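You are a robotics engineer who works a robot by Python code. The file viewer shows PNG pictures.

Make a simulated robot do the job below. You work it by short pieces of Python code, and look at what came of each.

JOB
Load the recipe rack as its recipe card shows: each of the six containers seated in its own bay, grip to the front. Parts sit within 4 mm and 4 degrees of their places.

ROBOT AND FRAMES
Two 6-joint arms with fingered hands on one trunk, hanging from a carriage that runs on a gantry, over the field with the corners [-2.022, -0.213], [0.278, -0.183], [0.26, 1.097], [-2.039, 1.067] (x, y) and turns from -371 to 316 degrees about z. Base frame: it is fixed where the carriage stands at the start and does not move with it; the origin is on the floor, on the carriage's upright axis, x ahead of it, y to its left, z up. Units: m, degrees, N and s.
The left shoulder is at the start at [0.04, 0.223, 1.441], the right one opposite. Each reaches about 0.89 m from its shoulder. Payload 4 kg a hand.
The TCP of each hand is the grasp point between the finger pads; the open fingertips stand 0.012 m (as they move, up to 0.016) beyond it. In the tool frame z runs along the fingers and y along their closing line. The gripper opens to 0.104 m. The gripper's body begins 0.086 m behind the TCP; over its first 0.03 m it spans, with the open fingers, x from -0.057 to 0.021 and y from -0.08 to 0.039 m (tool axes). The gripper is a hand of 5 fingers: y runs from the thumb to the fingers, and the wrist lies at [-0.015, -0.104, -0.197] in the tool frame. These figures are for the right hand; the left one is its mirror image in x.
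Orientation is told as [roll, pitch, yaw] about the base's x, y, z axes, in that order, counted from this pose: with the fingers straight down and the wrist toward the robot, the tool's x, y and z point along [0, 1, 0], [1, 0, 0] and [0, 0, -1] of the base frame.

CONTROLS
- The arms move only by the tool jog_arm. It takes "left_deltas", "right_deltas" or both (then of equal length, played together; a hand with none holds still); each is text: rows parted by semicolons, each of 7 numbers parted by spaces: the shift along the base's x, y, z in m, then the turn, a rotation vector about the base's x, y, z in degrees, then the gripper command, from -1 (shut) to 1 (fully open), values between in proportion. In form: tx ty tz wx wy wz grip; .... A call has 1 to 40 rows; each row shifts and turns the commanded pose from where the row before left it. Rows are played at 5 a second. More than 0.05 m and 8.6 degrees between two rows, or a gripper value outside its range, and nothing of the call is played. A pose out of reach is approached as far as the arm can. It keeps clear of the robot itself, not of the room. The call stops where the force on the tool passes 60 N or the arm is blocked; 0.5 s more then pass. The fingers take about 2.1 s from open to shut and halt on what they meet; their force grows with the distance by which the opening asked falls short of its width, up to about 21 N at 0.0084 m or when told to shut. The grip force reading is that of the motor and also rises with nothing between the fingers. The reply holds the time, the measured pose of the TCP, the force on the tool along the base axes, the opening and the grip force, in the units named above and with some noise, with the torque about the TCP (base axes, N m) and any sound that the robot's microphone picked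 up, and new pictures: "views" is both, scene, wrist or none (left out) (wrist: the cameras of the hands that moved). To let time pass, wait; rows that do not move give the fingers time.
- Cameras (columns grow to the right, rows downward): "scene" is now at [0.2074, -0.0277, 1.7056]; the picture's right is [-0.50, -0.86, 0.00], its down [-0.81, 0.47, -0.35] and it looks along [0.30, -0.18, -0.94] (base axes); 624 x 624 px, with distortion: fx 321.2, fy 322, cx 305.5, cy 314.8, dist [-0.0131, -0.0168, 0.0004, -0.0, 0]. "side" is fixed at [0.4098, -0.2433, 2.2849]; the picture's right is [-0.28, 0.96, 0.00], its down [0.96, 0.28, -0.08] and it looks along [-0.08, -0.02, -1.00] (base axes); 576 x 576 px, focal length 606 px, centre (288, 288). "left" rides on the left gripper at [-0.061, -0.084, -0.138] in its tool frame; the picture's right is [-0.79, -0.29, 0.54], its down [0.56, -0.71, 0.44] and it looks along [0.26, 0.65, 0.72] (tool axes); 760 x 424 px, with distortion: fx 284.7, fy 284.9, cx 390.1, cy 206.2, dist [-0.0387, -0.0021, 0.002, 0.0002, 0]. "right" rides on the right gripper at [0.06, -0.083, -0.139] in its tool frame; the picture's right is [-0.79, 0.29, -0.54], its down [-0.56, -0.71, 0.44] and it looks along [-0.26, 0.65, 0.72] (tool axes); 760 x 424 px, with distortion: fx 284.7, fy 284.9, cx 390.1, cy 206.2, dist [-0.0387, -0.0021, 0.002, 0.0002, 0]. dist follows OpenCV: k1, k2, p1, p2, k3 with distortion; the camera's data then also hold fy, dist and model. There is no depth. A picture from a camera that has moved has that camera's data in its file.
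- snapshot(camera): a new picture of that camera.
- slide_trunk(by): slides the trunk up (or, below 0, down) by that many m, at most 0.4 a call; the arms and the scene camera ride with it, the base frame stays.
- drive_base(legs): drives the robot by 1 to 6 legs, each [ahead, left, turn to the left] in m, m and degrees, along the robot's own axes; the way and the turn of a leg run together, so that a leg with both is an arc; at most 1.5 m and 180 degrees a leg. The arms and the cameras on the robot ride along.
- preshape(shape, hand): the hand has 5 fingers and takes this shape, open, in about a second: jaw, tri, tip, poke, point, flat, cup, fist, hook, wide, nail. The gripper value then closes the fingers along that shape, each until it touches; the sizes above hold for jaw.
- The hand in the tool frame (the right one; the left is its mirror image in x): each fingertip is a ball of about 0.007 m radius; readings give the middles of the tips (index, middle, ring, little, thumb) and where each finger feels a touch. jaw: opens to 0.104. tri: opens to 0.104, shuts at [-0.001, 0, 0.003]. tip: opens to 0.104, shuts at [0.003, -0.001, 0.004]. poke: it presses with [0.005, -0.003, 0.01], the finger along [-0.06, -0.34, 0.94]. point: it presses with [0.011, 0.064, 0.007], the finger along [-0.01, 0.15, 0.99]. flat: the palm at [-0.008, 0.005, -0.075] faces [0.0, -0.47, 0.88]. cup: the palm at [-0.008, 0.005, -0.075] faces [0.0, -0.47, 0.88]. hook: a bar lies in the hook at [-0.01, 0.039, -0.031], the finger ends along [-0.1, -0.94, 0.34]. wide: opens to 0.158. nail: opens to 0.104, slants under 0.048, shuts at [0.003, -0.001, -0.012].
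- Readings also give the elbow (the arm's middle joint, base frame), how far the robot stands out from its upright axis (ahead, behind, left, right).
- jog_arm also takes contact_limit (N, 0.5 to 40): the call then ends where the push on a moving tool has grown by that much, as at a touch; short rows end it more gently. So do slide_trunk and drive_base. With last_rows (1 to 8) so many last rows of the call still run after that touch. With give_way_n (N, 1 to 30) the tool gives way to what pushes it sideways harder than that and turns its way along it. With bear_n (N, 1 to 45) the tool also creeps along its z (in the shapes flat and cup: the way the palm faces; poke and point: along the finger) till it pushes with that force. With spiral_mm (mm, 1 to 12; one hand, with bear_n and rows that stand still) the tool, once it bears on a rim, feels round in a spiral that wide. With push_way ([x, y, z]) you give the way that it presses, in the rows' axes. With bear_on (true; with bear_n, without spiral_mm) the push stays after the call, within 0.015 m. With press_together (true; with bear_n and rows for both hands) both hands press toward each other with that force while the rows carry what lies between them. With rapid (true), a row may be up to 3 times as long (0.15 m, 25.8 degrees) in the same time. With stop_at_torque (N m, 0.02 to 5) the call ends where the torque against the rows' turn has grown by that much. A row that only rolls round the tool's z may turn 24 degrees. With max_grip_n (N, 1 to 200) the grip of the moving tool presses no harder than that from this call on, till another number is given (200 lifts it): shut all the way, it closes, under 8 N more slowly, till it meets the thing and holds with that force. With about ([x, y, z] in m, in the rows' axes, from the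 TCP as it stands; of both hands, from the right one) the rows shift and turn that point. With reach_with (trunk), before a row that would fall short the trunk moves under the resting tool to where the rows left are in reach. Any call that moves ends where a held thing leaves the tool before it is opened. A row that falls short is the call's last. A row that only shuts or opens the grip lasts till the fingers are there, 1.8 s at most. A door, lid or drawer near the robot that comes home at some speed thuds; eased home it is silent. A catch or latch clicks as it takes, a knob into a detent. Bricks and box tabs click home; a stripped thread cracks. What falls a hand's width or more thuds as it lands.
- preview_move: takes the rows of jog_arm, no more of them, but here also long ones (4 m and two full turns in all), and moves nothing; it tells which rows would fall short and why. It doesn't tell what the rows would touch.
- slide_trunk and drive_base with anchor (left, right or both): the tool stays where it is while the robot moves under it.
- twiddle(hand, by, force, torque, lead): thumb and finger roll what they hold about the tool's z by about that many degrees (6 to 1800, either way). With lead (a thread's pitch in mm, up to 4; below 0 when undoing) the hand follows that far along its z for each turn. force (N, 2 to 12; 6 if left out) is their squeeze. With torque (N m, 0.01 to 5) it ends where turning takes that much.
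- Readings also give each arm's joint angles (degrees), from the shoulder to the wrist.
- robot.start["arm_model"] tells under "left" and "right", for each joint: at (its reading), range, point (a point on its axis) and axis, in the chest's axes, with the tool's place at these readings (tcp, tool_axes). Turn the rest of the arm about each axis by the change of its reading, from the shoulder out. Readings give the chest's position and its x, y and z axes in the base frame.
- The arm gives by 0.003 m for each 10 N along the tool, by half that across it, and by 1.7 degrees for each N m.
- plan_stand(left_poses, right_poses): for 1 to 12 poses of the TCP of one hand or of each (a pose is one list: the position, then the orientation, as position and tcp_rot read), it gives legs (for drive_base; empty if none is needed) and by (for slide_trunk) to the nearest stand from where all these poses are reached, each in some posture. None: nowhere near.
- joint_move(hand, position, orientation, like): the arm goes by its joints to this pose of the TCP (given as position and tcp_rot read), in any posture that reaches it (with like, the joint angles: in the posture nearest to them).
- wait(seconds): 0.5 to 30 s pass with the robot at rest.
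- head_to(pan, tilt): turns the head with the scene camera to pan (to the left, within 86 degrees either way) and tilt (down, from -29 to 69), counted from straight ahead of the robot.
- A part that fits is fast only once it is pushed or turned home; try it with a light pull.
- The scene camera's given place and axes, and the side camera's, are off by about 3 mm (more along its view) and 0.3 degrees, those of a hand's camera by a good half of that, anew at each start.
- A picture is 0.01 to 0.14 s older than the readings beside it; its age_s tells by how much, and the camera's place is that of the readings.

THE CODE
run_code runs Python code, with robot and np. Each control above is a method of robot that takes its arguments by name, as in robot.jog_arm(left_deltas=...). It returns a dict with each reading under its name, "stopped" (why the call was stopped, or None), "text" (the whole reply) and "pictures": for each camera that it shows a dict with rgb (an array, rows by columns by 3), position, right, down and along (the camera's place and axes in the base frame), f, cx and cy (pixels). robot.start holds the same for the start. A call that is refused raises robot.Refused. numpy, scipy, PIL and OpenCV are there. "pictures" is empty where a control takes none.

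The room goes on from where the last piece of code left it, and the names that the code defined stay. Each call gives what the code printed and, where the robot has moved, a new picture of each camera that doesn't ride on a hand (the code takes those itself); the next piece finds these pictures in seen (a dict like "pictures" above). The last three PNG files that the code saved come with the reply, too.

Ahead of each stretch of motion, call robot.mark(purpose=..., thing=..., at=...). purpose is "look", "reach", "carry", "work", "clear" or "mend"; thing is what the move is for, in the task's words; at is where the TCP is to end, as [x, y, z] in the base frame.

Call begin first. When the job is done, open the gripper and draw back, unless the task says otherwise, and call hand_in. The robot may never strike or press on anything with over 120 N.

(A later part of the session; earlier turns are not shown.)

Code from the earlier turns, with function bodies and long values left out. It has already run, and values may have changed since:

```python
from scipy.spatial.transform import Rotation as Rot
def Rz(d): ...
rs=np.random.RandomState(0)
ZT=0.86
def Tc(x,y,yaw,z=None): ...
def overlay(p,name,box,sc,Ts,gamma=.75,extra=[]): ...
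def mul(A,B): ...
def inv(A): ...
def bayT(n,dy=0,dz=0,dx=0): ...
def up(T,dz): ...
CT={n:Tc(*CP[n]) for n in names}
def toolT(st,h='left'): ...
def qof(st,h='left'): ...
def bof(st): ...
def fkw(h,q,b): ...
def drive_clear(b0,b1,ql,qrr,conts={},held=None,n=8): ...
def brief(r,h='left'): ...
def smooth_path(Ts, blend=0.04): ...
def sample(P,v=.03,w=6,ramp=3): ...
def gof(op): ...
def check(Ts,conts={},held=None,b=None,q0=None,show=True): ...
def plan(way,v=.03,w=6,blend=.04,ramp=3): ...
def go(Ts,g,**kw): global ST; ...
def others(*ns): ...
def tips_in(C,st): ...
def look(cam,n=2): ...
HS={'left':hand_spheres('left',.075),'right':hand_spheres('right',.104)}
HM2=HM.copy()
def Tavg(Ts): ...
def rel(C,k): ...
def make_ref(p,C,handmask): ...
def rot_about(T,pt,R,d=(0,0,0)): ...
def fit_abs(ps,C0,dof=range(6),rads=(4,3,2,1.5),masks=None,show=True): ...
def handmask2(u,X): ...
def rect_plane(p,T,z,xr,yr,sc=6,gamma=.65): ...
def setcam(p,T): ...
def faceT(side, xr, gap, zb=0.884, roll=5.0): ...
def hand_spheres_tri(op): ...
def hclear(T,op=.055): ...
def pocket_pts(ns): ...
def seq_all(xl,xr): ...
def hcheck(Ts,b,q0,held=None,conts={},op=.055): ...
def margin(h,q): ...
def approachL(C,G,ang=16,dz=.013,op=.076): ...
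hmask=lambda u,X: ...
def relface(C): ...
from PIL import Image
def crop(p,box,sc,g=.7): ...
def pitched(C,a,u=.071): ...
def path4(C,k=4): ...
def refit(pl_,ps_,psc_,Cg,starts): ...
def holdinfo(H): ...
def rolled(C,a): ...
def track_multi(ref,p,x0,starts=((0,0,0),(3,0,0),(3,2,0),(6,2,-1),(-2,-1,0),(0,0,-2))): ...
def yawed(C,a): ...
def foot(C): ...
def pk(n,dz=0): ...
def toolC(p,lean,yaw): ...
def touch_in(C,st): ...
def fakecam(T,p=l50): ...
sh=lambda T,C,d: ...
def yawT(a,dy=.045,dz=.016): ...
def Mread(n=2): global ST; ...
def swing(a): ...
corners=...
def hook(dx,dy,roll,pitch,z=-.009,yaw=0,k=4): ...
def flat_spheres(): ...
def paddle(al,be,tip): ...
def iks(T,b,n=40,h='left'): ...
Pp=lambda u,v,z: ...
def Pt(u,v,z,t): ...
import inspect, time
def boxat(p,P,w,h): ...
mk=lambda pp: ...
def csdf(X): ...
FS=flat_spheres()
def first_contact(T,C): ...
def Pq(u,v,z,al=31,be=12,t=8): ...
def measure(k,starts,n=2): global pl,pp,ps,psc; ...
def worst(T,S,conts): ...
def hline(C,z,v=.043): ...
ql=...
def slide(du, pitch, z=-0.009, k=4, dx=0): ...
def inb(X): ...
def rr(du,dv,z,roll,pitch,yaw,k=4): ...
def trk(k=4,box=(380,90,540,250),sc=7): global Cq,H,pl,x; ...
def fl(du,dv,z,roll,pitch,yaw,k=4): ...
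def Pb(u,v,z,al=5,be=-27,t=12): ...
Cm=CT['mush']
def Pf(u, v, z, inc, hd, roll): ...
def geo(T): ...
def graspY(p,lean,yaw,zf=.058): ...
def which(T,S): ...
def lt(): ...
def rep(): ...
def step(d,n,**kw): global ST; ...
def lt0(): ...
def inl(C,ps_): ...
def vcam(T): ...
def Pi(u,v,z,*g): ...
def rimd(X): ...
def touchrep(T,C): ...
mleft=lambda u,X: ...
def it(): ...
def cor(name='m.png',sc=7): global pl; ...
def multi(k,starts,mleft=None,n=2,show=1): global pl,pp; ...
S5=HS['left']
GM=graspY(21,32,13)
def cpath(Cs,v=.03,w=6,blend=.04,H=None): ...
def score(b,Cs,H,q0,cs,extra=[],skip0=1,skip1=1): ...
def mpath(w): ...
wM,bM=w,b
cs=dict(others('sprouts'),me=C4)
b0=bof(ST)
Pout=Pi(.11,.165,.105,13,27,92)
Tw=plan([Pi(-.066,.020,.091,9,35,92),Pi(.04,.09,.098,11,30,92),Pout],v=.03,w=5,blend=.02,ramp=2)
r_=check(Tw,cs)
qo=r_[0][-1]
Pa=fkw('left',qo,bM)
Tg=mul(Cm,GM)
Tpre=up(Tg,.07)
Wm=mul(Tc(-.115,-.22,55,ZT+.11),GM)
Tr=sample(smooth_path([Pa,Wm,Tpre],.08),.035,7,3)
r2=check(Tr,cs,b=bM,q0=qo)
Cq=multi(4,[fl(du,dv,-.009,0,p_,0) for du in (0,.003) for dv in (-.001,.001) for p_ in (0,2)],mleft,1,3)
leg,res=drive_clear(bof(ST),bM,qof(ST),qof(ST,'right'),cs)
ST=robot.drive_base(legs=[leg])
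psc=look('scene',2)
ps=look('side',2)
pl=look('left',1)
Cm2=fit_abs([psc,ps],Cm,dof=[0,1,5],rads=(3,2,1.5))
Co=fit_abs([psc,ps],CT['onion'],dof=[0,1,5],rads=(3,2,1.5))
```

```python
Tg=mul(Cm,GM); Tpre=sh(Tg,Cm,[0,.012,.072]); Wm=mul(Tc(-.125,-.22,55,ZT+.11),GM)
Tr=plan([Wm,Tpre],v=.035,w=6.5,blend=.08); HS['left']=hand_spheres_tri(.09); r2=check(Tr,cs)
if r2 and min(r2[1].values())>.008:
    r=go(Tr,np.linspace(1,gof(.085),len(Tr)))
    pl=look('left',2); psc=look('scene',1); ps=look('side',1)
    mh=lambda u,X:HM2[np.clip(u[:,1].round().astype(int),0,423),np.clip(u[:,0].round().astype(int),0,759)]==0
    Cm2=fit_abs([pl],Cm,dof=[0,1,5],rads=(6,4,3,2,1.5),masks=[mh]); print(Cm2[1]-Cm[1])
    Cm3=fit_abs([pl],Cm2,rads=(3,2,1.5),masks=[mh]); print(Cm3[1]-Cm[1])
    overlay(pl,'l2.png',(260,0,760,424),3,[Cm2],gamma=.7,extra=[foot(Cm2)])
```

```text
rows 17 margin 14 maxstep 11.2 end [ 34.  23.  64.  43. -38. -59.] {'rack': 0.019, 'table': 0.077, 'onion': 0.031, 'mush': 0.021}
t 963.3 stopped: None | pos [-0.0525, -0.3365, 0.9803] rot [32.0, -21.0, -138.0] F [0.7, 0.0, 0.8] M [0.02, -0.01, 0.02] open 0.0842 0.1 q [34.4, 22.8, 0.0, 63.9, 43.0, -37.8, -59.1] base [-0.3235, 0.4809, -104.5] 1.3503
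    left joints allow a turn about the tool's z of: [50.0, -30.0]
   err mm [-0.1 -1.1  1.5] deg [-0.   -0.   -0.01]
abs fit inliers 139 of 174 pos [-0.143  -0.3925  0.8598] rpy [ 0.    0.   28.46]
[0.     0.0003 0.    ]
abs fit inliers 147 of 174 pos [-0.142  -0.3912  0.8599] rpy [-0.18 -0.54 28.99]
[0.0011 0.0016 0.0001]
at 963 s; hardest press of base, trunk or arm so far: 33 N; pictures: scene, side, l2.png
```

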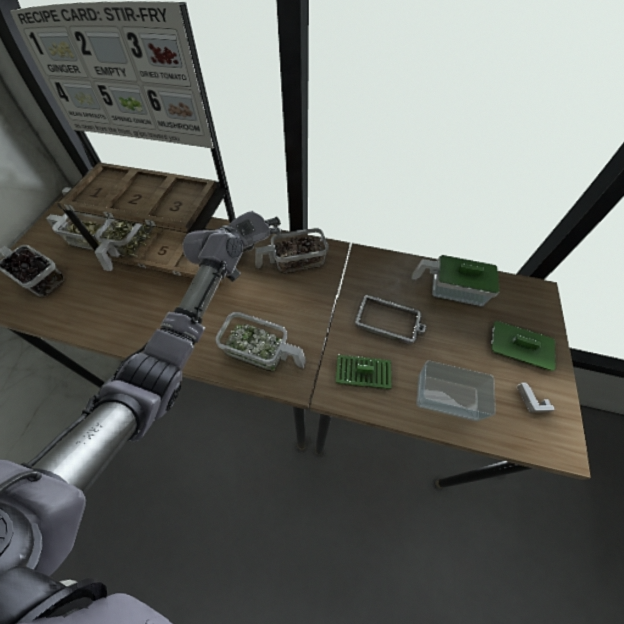

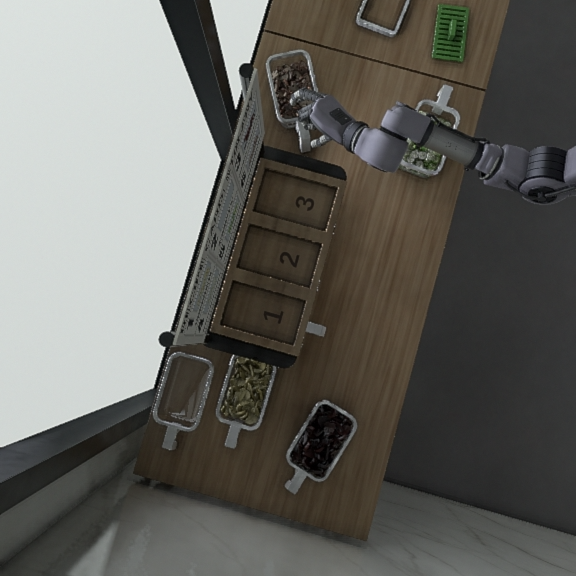

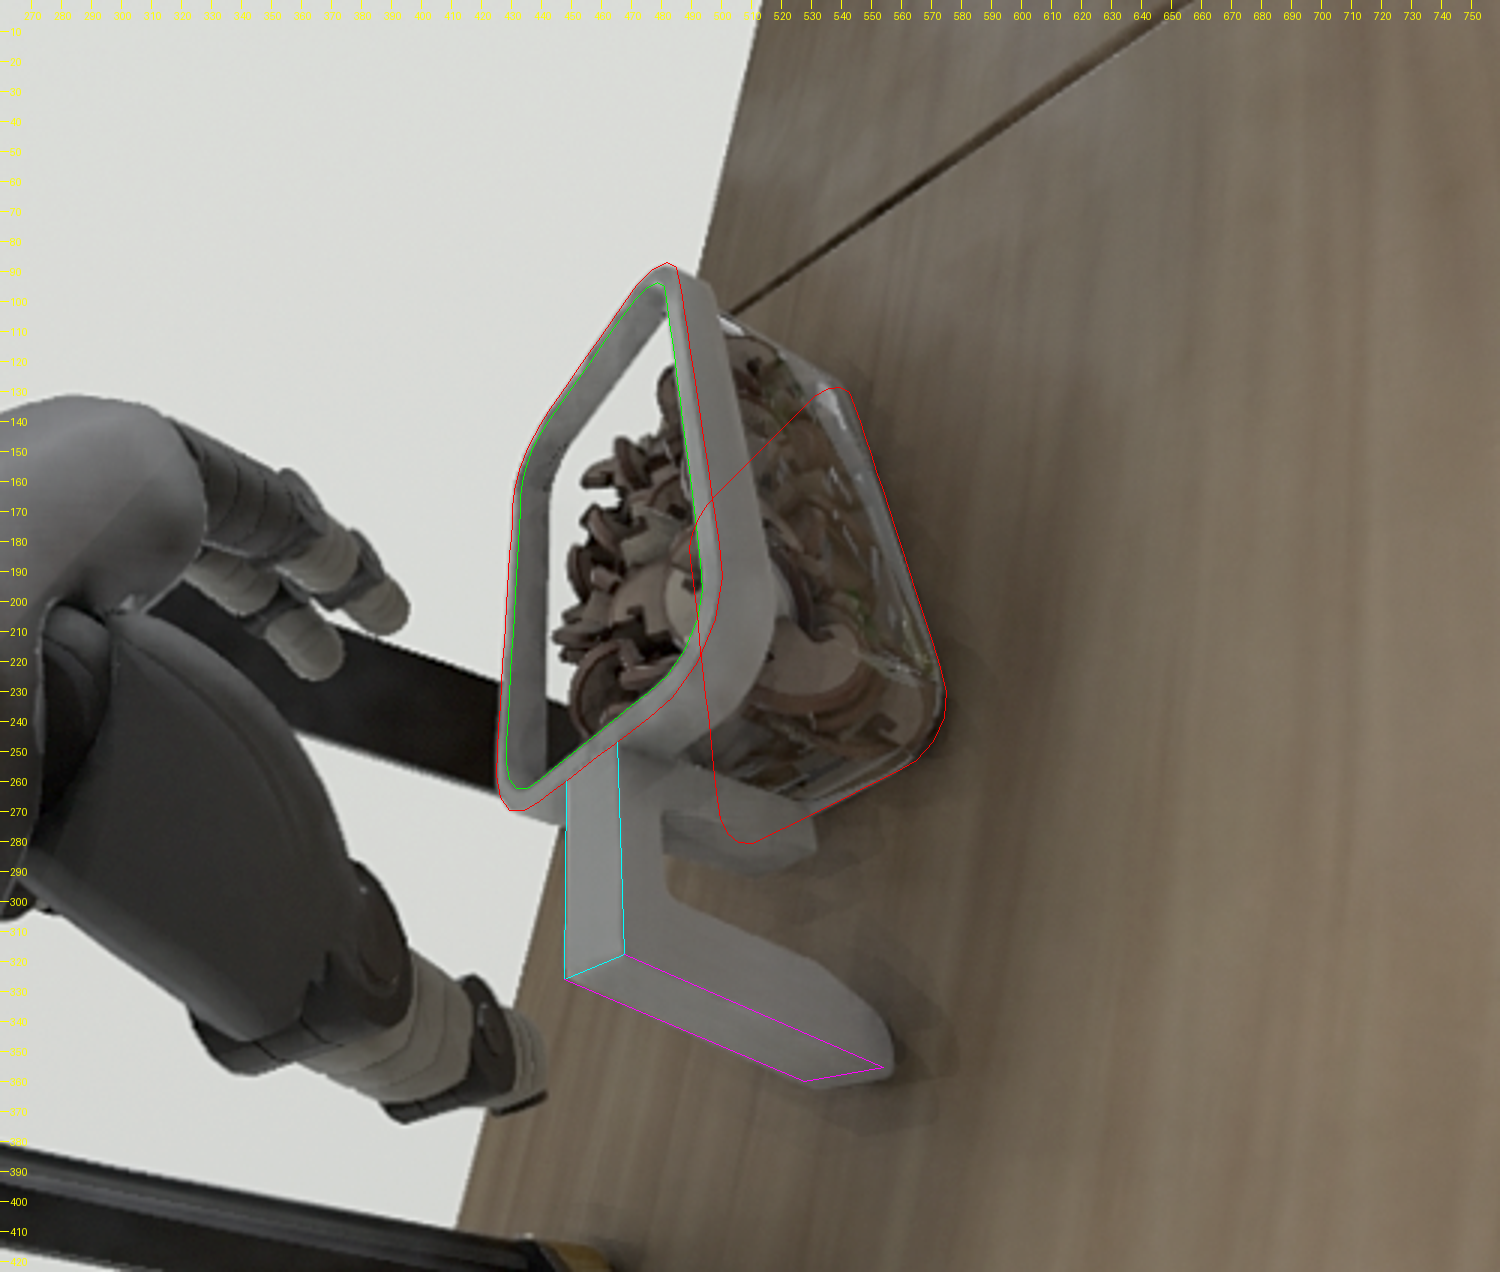

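```python
Cm=Cm2; Tg=mul(sh(Cm,Cm,[-.001,0,0]),GM)
Ts=plan([sh(Tg,Cm,[0,.004,.035]),Tg],v=.012,w=3,blend=.02,ramp=2); HS['left']=hand_spheres_tri(.084); r2=check(Ts,others('mush'))
tt=np.array(ST['left_fingertips'])[[0,1,4]]
for T in Ts: print(((tt@T[0].T+T[1]-Cm[1])@Cm[0]*1000).round(0).tolist())
print('closed',((np.array([[-.0085,.034,.003],[.0095,.034,.003],[0,-.034,.003]])@Tg[0].T+Tg[1]-Cm[1])@Cm[0]*1000).round(0).tolist())
W=HS['left']; X=(W[:,:3]@Tg[0].T+Tg[1]-Cm[1])@Cm[0]; d=rimd(X)-W[:,3]; print([(i,round(d[i]*1000)) for i in np.argsort(d)[:6]],len(W))
```

```text
rows 9 margin 24 maxstep 4.4 end [ 42.  22.  40.  63. -29. -85.] {'rack': 0.005, 'table': 0.018, 'onion': 0.04}
[[58.0, 1.0, 126.0], [64.0, -15.0, 136.0], [152.0, 15.0, 96.0]]
[[58.0, -1.0, 119.0], [64.0, -17.0, 129.0], [152.0, 13.0, 89.0]]
[[58.0, -3.0, 109.0], [64.0, -19.0, 119.0], [152.0, 11.0, 79.0]]
[[58.0, -5.0, 98.0], [64.0, -20.0, 108.0], [152.0, 9.0, 69.0]]
[[58.0, -6.0, 88.0], [64.0, -22.0, 98.0], [152.0, 7.0, 58.0]]
[[58.0, -8.0, 77.0], [64.0, -24.0, 87.0], [152.0, 6.0, 48.0]]
[[58.0, -9.0, 66.0], [64.0, -25.0, 77.0], [152.0, 5.0, 37.0]]
[[58.0, -10.0, 59.0], [64.0, -26.0, 70.0], [152.0, 4.0, 30.0]]
[[58.0, -10.0, 56.0], [64.0, -26.0, 66.0], [152.0, 3.0, 26.0]]
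closed [[71.0, -8.0, 53.0], [78.0, -22.0, 61.0], [136.0, -0.0, 32.0]]
[(np.int64(29), 2), (np.int64(28), 3), (np.int64(13), 9), (np.int64(52), 9), (np.int64(14), 10), (np.int64(12), 10)] 61
at 963 s; hardest press of base, trunk or arm so far: 33 N; pictures: none, as the robot has not moved
```

```python
Ts=[sh(T,Cm,[-.001,0,-.001]) for T in Ts]
r=go(Ts,gof(.084),contact_limit=6); print(tips_in(Cm,ST))
if r['stopped'] is None:
    r=go([toolT(ST)]*10,-1); print(tips_in(Cm,ST)); print(touch_in(Cm,ST))
    pl=look('left',1); best=[]
    for dy in (0,5,10):
        C=fit_abs([pl],rot_about(Cm,Cm[0]@[.135,0,0]+Cm[1],Rz(dy)),rads=(8,6,4,3,2,1.5),masks=[mh]); best.append((inl(C,[pl]),C))
    Cq=max(best,key=lambda o:o[0])[1]; ref=make_ref(pl,Cq,HM2); holdinfo(ref['H']); x=np.zeros(6); print(len(ref['idx']))
    overlay(pl,'l2.png',(260,0,760,424),3,[Cq],gamma=.7,extra=[foot(Cq)])
```

```text
t 966.8 stopped: None | pos [-0.0464, -0.3472, 0.9052] rot [31.9, -21.2, -138.4] F [0.2, 0.0, 0.0] M [-0.02, 0.0, -0.03] open 0.0824 0.0 q [42.6, 21.8, 0.0, 39.5, 63.1, -29.2, -86.2] base [-0.3235, 0.4808, -104.5] 1.3503
    left joints allow a turn about the tool's z of: [10.0, -20.0]
   err mm [ 1.5  0.3 -0.6] deg [-0.06  0.21  0.11]
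[[ 58.  -10.7  54.5]
 [ 65.2 -26.5  64.7]
 [132.7   7.3  99. ]
 [142.7  -0.7 112.3]
 [151.6   2.8  24.7]]
t 969.7 stopped: None | pos [-0.046, -0.3469, 0.9047] rot [32.1, -20.9, -138.5] F [0.5, 1.3, -0.2] M [0.08, -0.11, -0.06] open 0.0592 21.0 q [42.7, 21.7, 0.0, 39.3, 62.7, -29.3, -86.1] base [-0.3235, 0.4808, -104.5] 1.3503
    left_mean force: [-0.12, 0.32, 0.12]
    left_touch: [[-0.0064, 0.0317, 0.0034], [0.0109, 0.0381, 0.0029], -, -, [-0.0025, -0.0336, 0.004]]
    right_mean force: [-0.06, 0.05, 0.1]
    left joints allow a turn about the tool's z of: [10.0, -20.0]
   err mm [ 0.4  0.3 -0.5] deg [ 0.06 -0.35 -0.03]
[[ 71.7  -9.4  49.5]
 [ 72.  -25.   61.8]
 [134.   12.8 108.6]
 [141.8   3.3 119.8]
 [141.1   0.4  28.4]]
[[75.1, -9.8, 50.3], [75.9, -24.4, 61.6], None, None, [135.9, 0.6, 28.5]]
abs fit inliers 174 of 219 pos [-0.1433 -0.3881  0.8617] rpy [ 0.32  0.4  29.12]
abs fit inliers 167 of 210 pos [-0.1432 -0.3878  0.8618] rpy [ 0.32  0.31 29.16]
abs fit inliers 66 of 111 pos [-0.1296 -0.4109  0.8599] rpy [ 2.76  0.94 40.52]
p 20.5 yaw -12.3 lean 30.0 [ 0.1042 -0.0112  0.0425]
222
at 970 s; hardest press of base, trunk or arm so far: 33 N; pictures: scene, side, l2.png
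```

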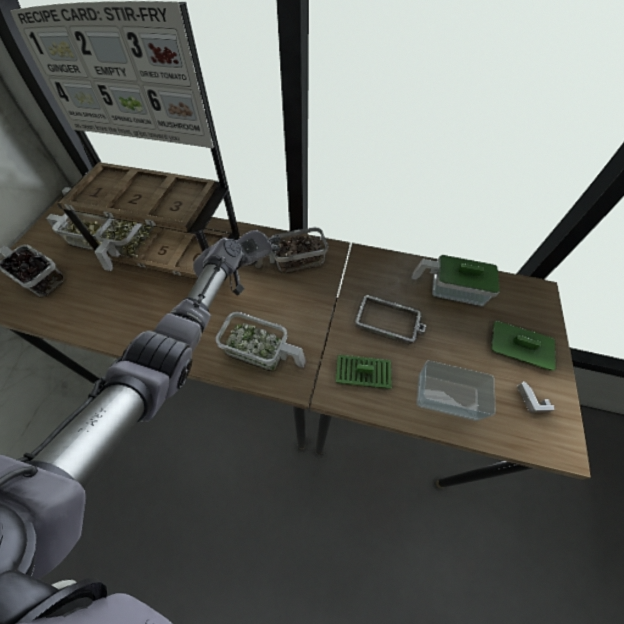

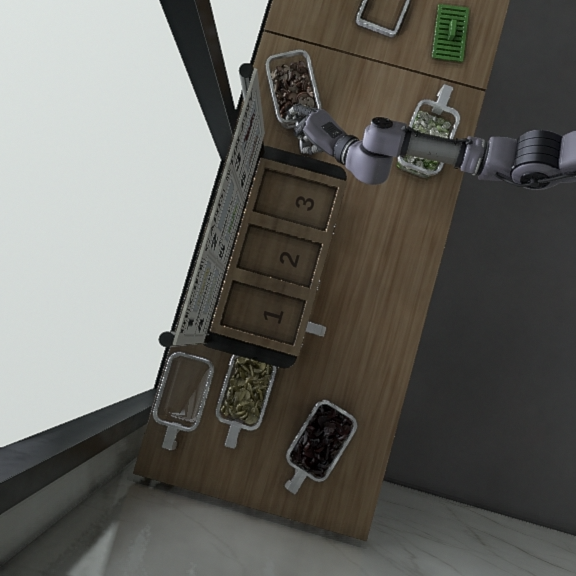

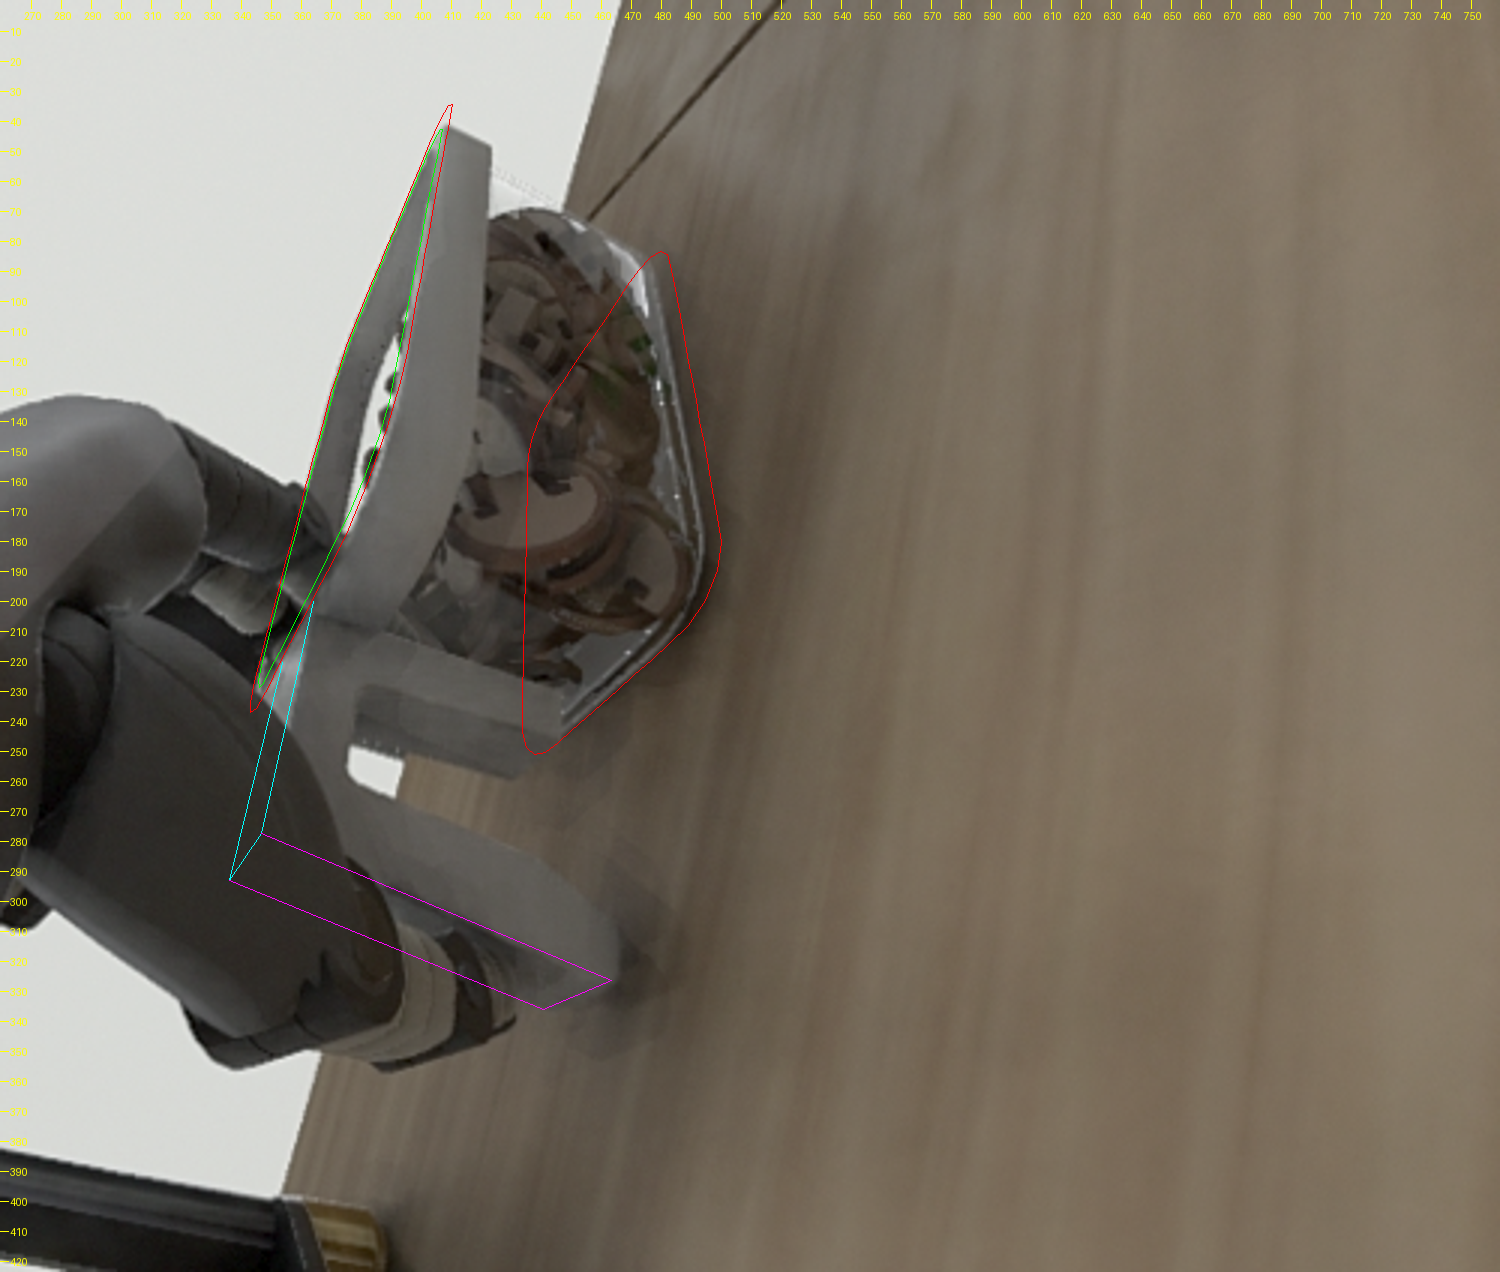

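```python
psc=look('scene',1); ps=look('side',1); pp=[pl,psc,ps]; best=[]
for dv in (-.002,0):
  for pt in (0,1):
    C=fit_abs(pp,pitched(sh(Cm,Cm,[0,dv,0]),pt),rads=(3,2,1.5),masks=[mh,None,None],show=False); best.append((inl(C,pp),C)); print(best[-1][0],(C[1]-Cm[1]).round(4),Rot.from_matrix(C[0]).as_euler('xyz',degrees=True).round(1))
Cq=max(best,key=lambda o:o[0])[1]; ref=make_ref(pl,Cq,HM2); H=mul(inv(Cq),toolT(ST)); holdinfo(H); x=np.zeros(6)
overlay(pl,'l.png',(300,20,560,360),4,[Cq],gamma=.7,extra=[foot(Cq)])
```

```text
639 [ 0.001  -0.0019  0.0006] [ 0.3  1.  28.7]
646 [ 0.001  -0.0018  0.0006] [ 0.3  1.  28.7]
644 [ 0.0008 -0.002   0.0007] [ 0.2  0.9 28.9]
639 [ 0.0009 -0.0019  0.0007] [ 0.3  1.  28.8]
p 20.0 yaw -12.6 lean 30.5 [ 0.1062 -0.0043  0.0462]
at 970 s; hardest press of base, trunk or arm so far: 33 N; pictures: l.png
```

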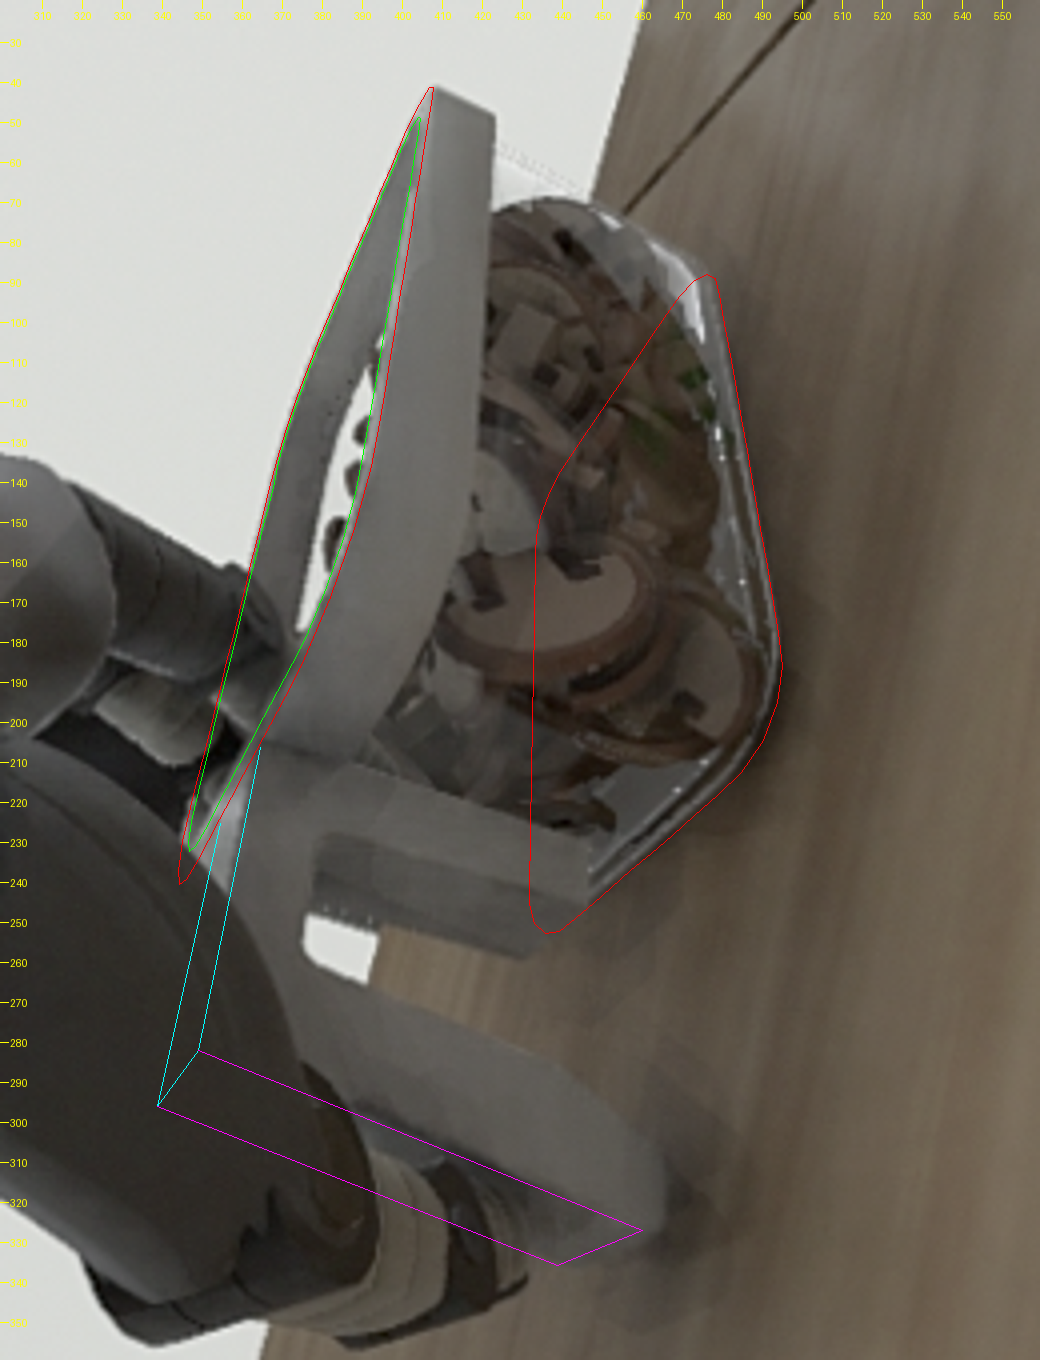

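```python
HS['left']=S5; cs=others('mush'); b=bof(ST)
def mpath(w,C0):
    return [C0,Tc(w[0],w[1],w[2],ZT+w[3]),Tc(w[4],w[5],w[6],ZT+w[7]),pitched(bayT(6,w[8],.03),2),pitched(bayT(6,.11,.02),2)]
C1=Tc(Cq[1][0]-.004,Cq[1][1]+.002,31,ZT+.02); w=wM.copy(); best=(-999,); t0=time.time(); it_=0
while time.time()-t0<30:
    it_+=1; w2=w+rs.randn(9)*[.01,.015,3,.008,.015,.012,3,.006,.008]*(it_>1)*(rs.rand(9)<.5)
    s_,qs,res=score(b,mpath(w2,C1),H,qof(ST),cs,skip0=1)
    if qs is None: continue
    s_-=np.abs(np.diff(qs,axis=0)).sum()*.01
    if s_>best[0]: best=(s_,qs,res); w=w2
print(it_,best[0],w); print({k:round(v,3) for k,v in best[2].items() if v<.06})
Tc_=sample(smooth_path([mul(C,H) for C in mpath(w,C1)],.04),.026,5,3); r_=check(Tc_,cs,H); print(r_[0].round()[::3])
for C in (pitched(bayT(6,0,.012),2),bayT(6,0,-.009)): print(which(mul(C,H),S5))
```

```text
212 38.13175285132018 [-0.1364 -0.3485 42.33    0.1083  0.0122 -0.111  91.7732  0.0936  0.1793]
{'rack': 0.044, 'onion': 0.054, 'c:rack': 0.018, 'c:onion': 0.022}
rows 25 margin 24 maxstep 22.8 end [-10.  37. 100. -28. -63.  47.] {'rack': 0.022, 'table': 0.048, 'onion': 0.049, 'c:rack': 0.017, 'c:window': 0.062, 'c:table': 0.025, 'c:onion': 0.021}
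[[ 35.  20.  55.  43. -31. -63.]
 [ 27.  20.  75.  21. -37. -37.]
 [ 16.  19.  93.  -1. -47. -13.]
 [  6.  16. 104. -20. -55.   4.]
 [ -2.  12. 113. -34. -64.  16.]
 [-10.  10. 118. -45. -73.  26.]
 [-19.  30. 117. -34. -74.  43.]
 [-19.  42. 108. -28. -67.  53.]
 [-10.  37. 100. -28. -63.  47.]]
(12, -56)
(9, -56)
at 970 s; hardest press of base, trunk or arm so far: 33 N; pictures: none, as the robot has not moved
```

```python
robot.mark(purpose='carry',thing='mushroom container',at=mul(bayT(6,0,-.009),H)[1].tolist())
def trk2(k=None,starts=((0,0,0),(3,0,0),(-3,0,0),(0,3,0),(0,-3,0),(-6,2,0),(0,0,3),(0,0,-3))):
    global pl,Cq,x,H,ql
    pl=look('left',1); Cq,x,ql=track_multi(ref,pl,x,starts); H=mul(inv(Cq),toolT(ST)); holdinfo(H)
    if k: rel(Cq,k); print(corners(Cq,k))
    else: print(Cq[1].round(4),Rot.from_matrix(Cq[0]).as_euler('xyz',degrees=True).round(1))
r=go(plan([mul(C1,H)],v=.007,w=2,ramp=1),-1); trk2()
if ql>.7 and np.abs(np.degrees(x[3:])).max()<3:
    Tc_=plan([mul(C,H) for C in mpath(w,C1)[1:]],v=.026,w=5,blend=.04,ramp=3); r_=check(Tc_,cs,H)
    if r_ and min(r_[1].values())>.01:
        r=go(Tc_,-1); trk2(6); print('M',ST['left_wrist_torque'])
overlay(pl,'l2.png',(260,0,760,424),3,[Cq],gamma=.7,extra=[foot(Cq),pk(6)])
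```

```text
t 971.4 stopped: None | pos [-0.0529, -0.3413, 0.9262] rot [32.8, -20.0, -136.3] F [-0.7, -0.5, -1.6] M [0.13, -0.21, -0.03] open 0.0581 20.9 q [37.2, 20.1, 0.0, 51.6, 45.9, -30.0, -67.6] base [-0.3235, 0.4808, -104.5] 1.3503
    left_touch: [[-0.0083, 0.0319, 0.0027], [0.0111, 0.037, 0.0028], -, -, [-0.002, -0.0338, 0.0052]]
    left joints allow a turn about the tool's z of: [30.0, -20.0]
   err mm [-0.1  0.   0. ] deg [-0.11 -0.07  0.18]
track: inliers 174 of 203 slip mm [-0.3  1.  -1. ] deg [-3.28  0.15  2.51]
p 19.0 yaw -11.3 lean 27.5 [ 0.107  -0.004   0.0469]
[-0.143  -0.3996  0.8798] [-3.4  0.3 33.6]
at 971 s; hardest press of base, trunk or arm so far: 33 N; pictures: scene, side, l2.png
```

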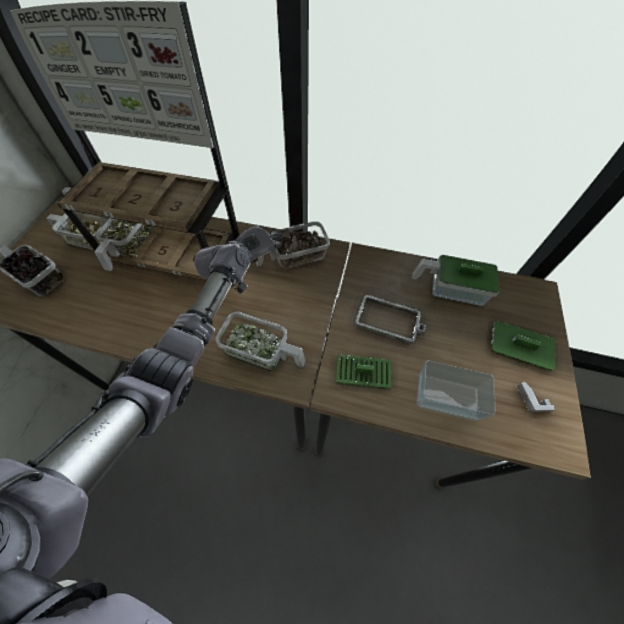

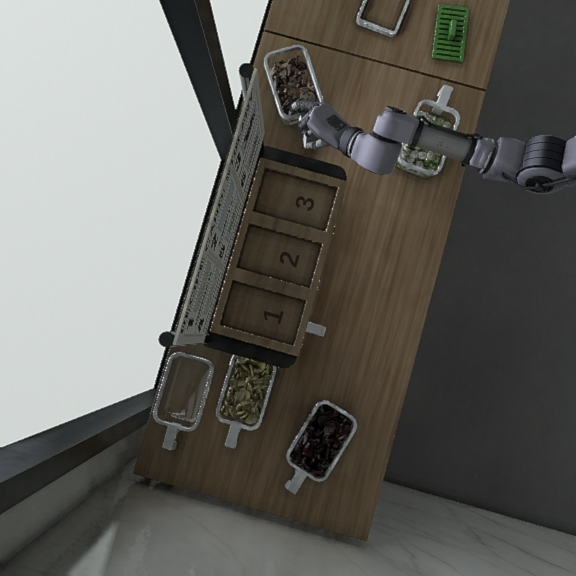

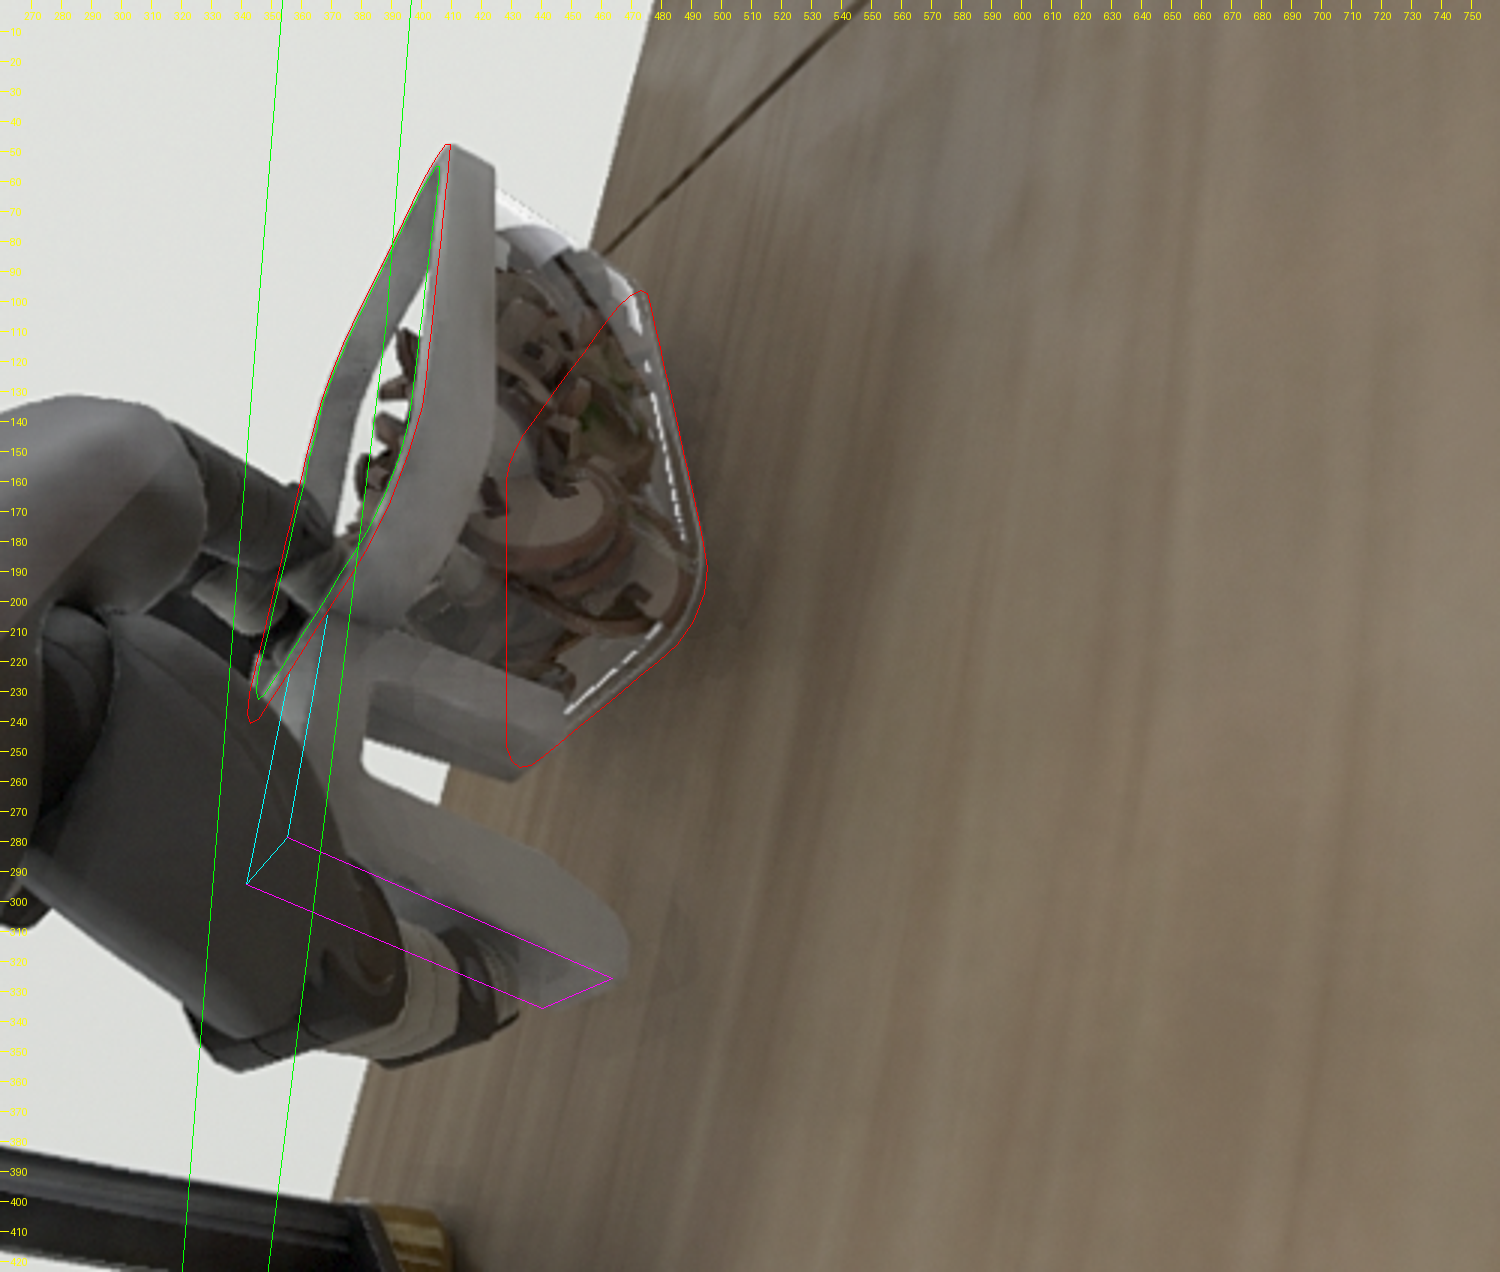

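```python
trk2(); ST=robot.wait(seconds=1.5); print(ST['t']); trk2(); print(ST['left_wrist_torque'],ST['left_mean force'])
```

```text
track: inliers 173 of 203 slip mm [-0.4  0.8 -1. ] deg [-3.29  0.16  2.45]
p 19.0 yaw -11.4 lean 27.5 [ 0.1071 -0.0038  0.0469]
[-0.143  -0.3998  0.8798] [-3.5  0.3 33.5]
972.9
track: inliers 181 of 203 slip mm [-0.3  1.1 -1. ] deg [-3.25  0.18  2.52]
p 19.0 yaw -11.1 lean 27.4 [ 0.1069 -0.0041  0.0468]
[-0.1434 -0.3993  0.8795] [-3.4  0.4 33.6]
[0.1, -0.2, -0.02] [-0.08, 0.02, -2.29]
at 973 s; hardest press of base, trunk or arm so far: 33 N; pictures: scene, side
```

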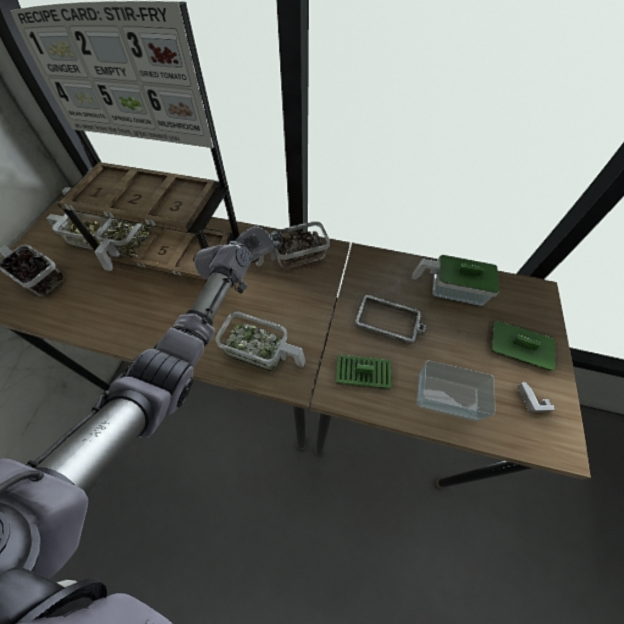

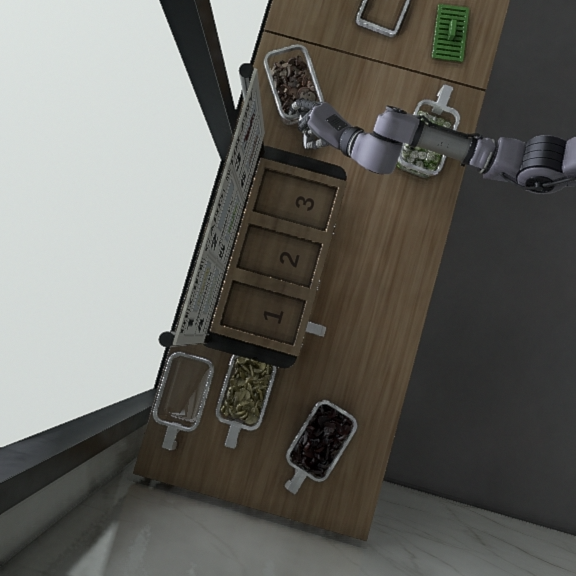

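```python
Tc_=plan([mul(C,H) for C in mpath(w,C1)[1:]],v=.026,w=5,blend=.04,ramp=3); r_=check(Tc_,cs,H)
if r_ and min(r_[1].values())>.01:
    r=go(Tc_,-1); trk2(6); print('M',ST['left_wrist_torque'])
overlay(pl,'l2.png',(260,0,760,424),3,[Cq],gamma=.7,extra=[foot(Cq),pk(6)])
for C in (pitched(bayT(6,0,.010),2),bayT(6,0,-.009)): print(which(mul(C,H),S5))
```

```text
rows 25 margin 22 maxstep 8.9 end [-13.  41. 102. -22. -61.  49.] {'rack': 0.022, 'table': 0.048, 'onion': 0.049, 'c:rack': 0.017, 'c:window': 0.057, 'c:table': 0.022, 'c:onion': 0.021}
t 978.9 stopped: None | pos [0.1481, -0.0874, 0.9729] rot [28.5, -21.1, -77.9] F [-0.2, -0.3, -2.6] M [0.25, -0.02, -0.01] open 0.0566 20.8 q [-12.4, 40.4, 0.0, 102.2, -22.5, -61.4, 48.8] base [-0.3235, 0.4808, -104.5] 1.3503
    left_touch: [[-0.0087, 0.0306, 0.0025], [0.0112, 0.0357, 0.003], -, -, [-0.0013, -0.0336, 0.0051]]
    left joints allow a turn about the tool's z of: [140.0, -130.0]
   err mm [-0.4 -0.7  0.4] deg [-0.15  0.18  0.01]
track: inliers 153 of 203 slip mm [ 0.   1.9 -2.8] deg [-7.81  0.99  5.76]
p 17.4 yaw -9.3 lean 23.3 [ 0.1061 -0.006   0.0475]
vs bay 6 : out 109.4  right -7.3  up 23.9 mm; roll -4.27 pitch 3.09 yaw 3.20
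[[172.8, 35.2, 17.5], [41.2, 27.8, 24.6], [177.5, -42.5, 23.2], [45.9, -49.8, 30.4]]
M [0.25, -0.02, -0.01]
(13, -25)
(21, -56)
at 980 s; hardest press of base, trunk or arm so far: 33 N; pictures: scene, side, l2.png
```

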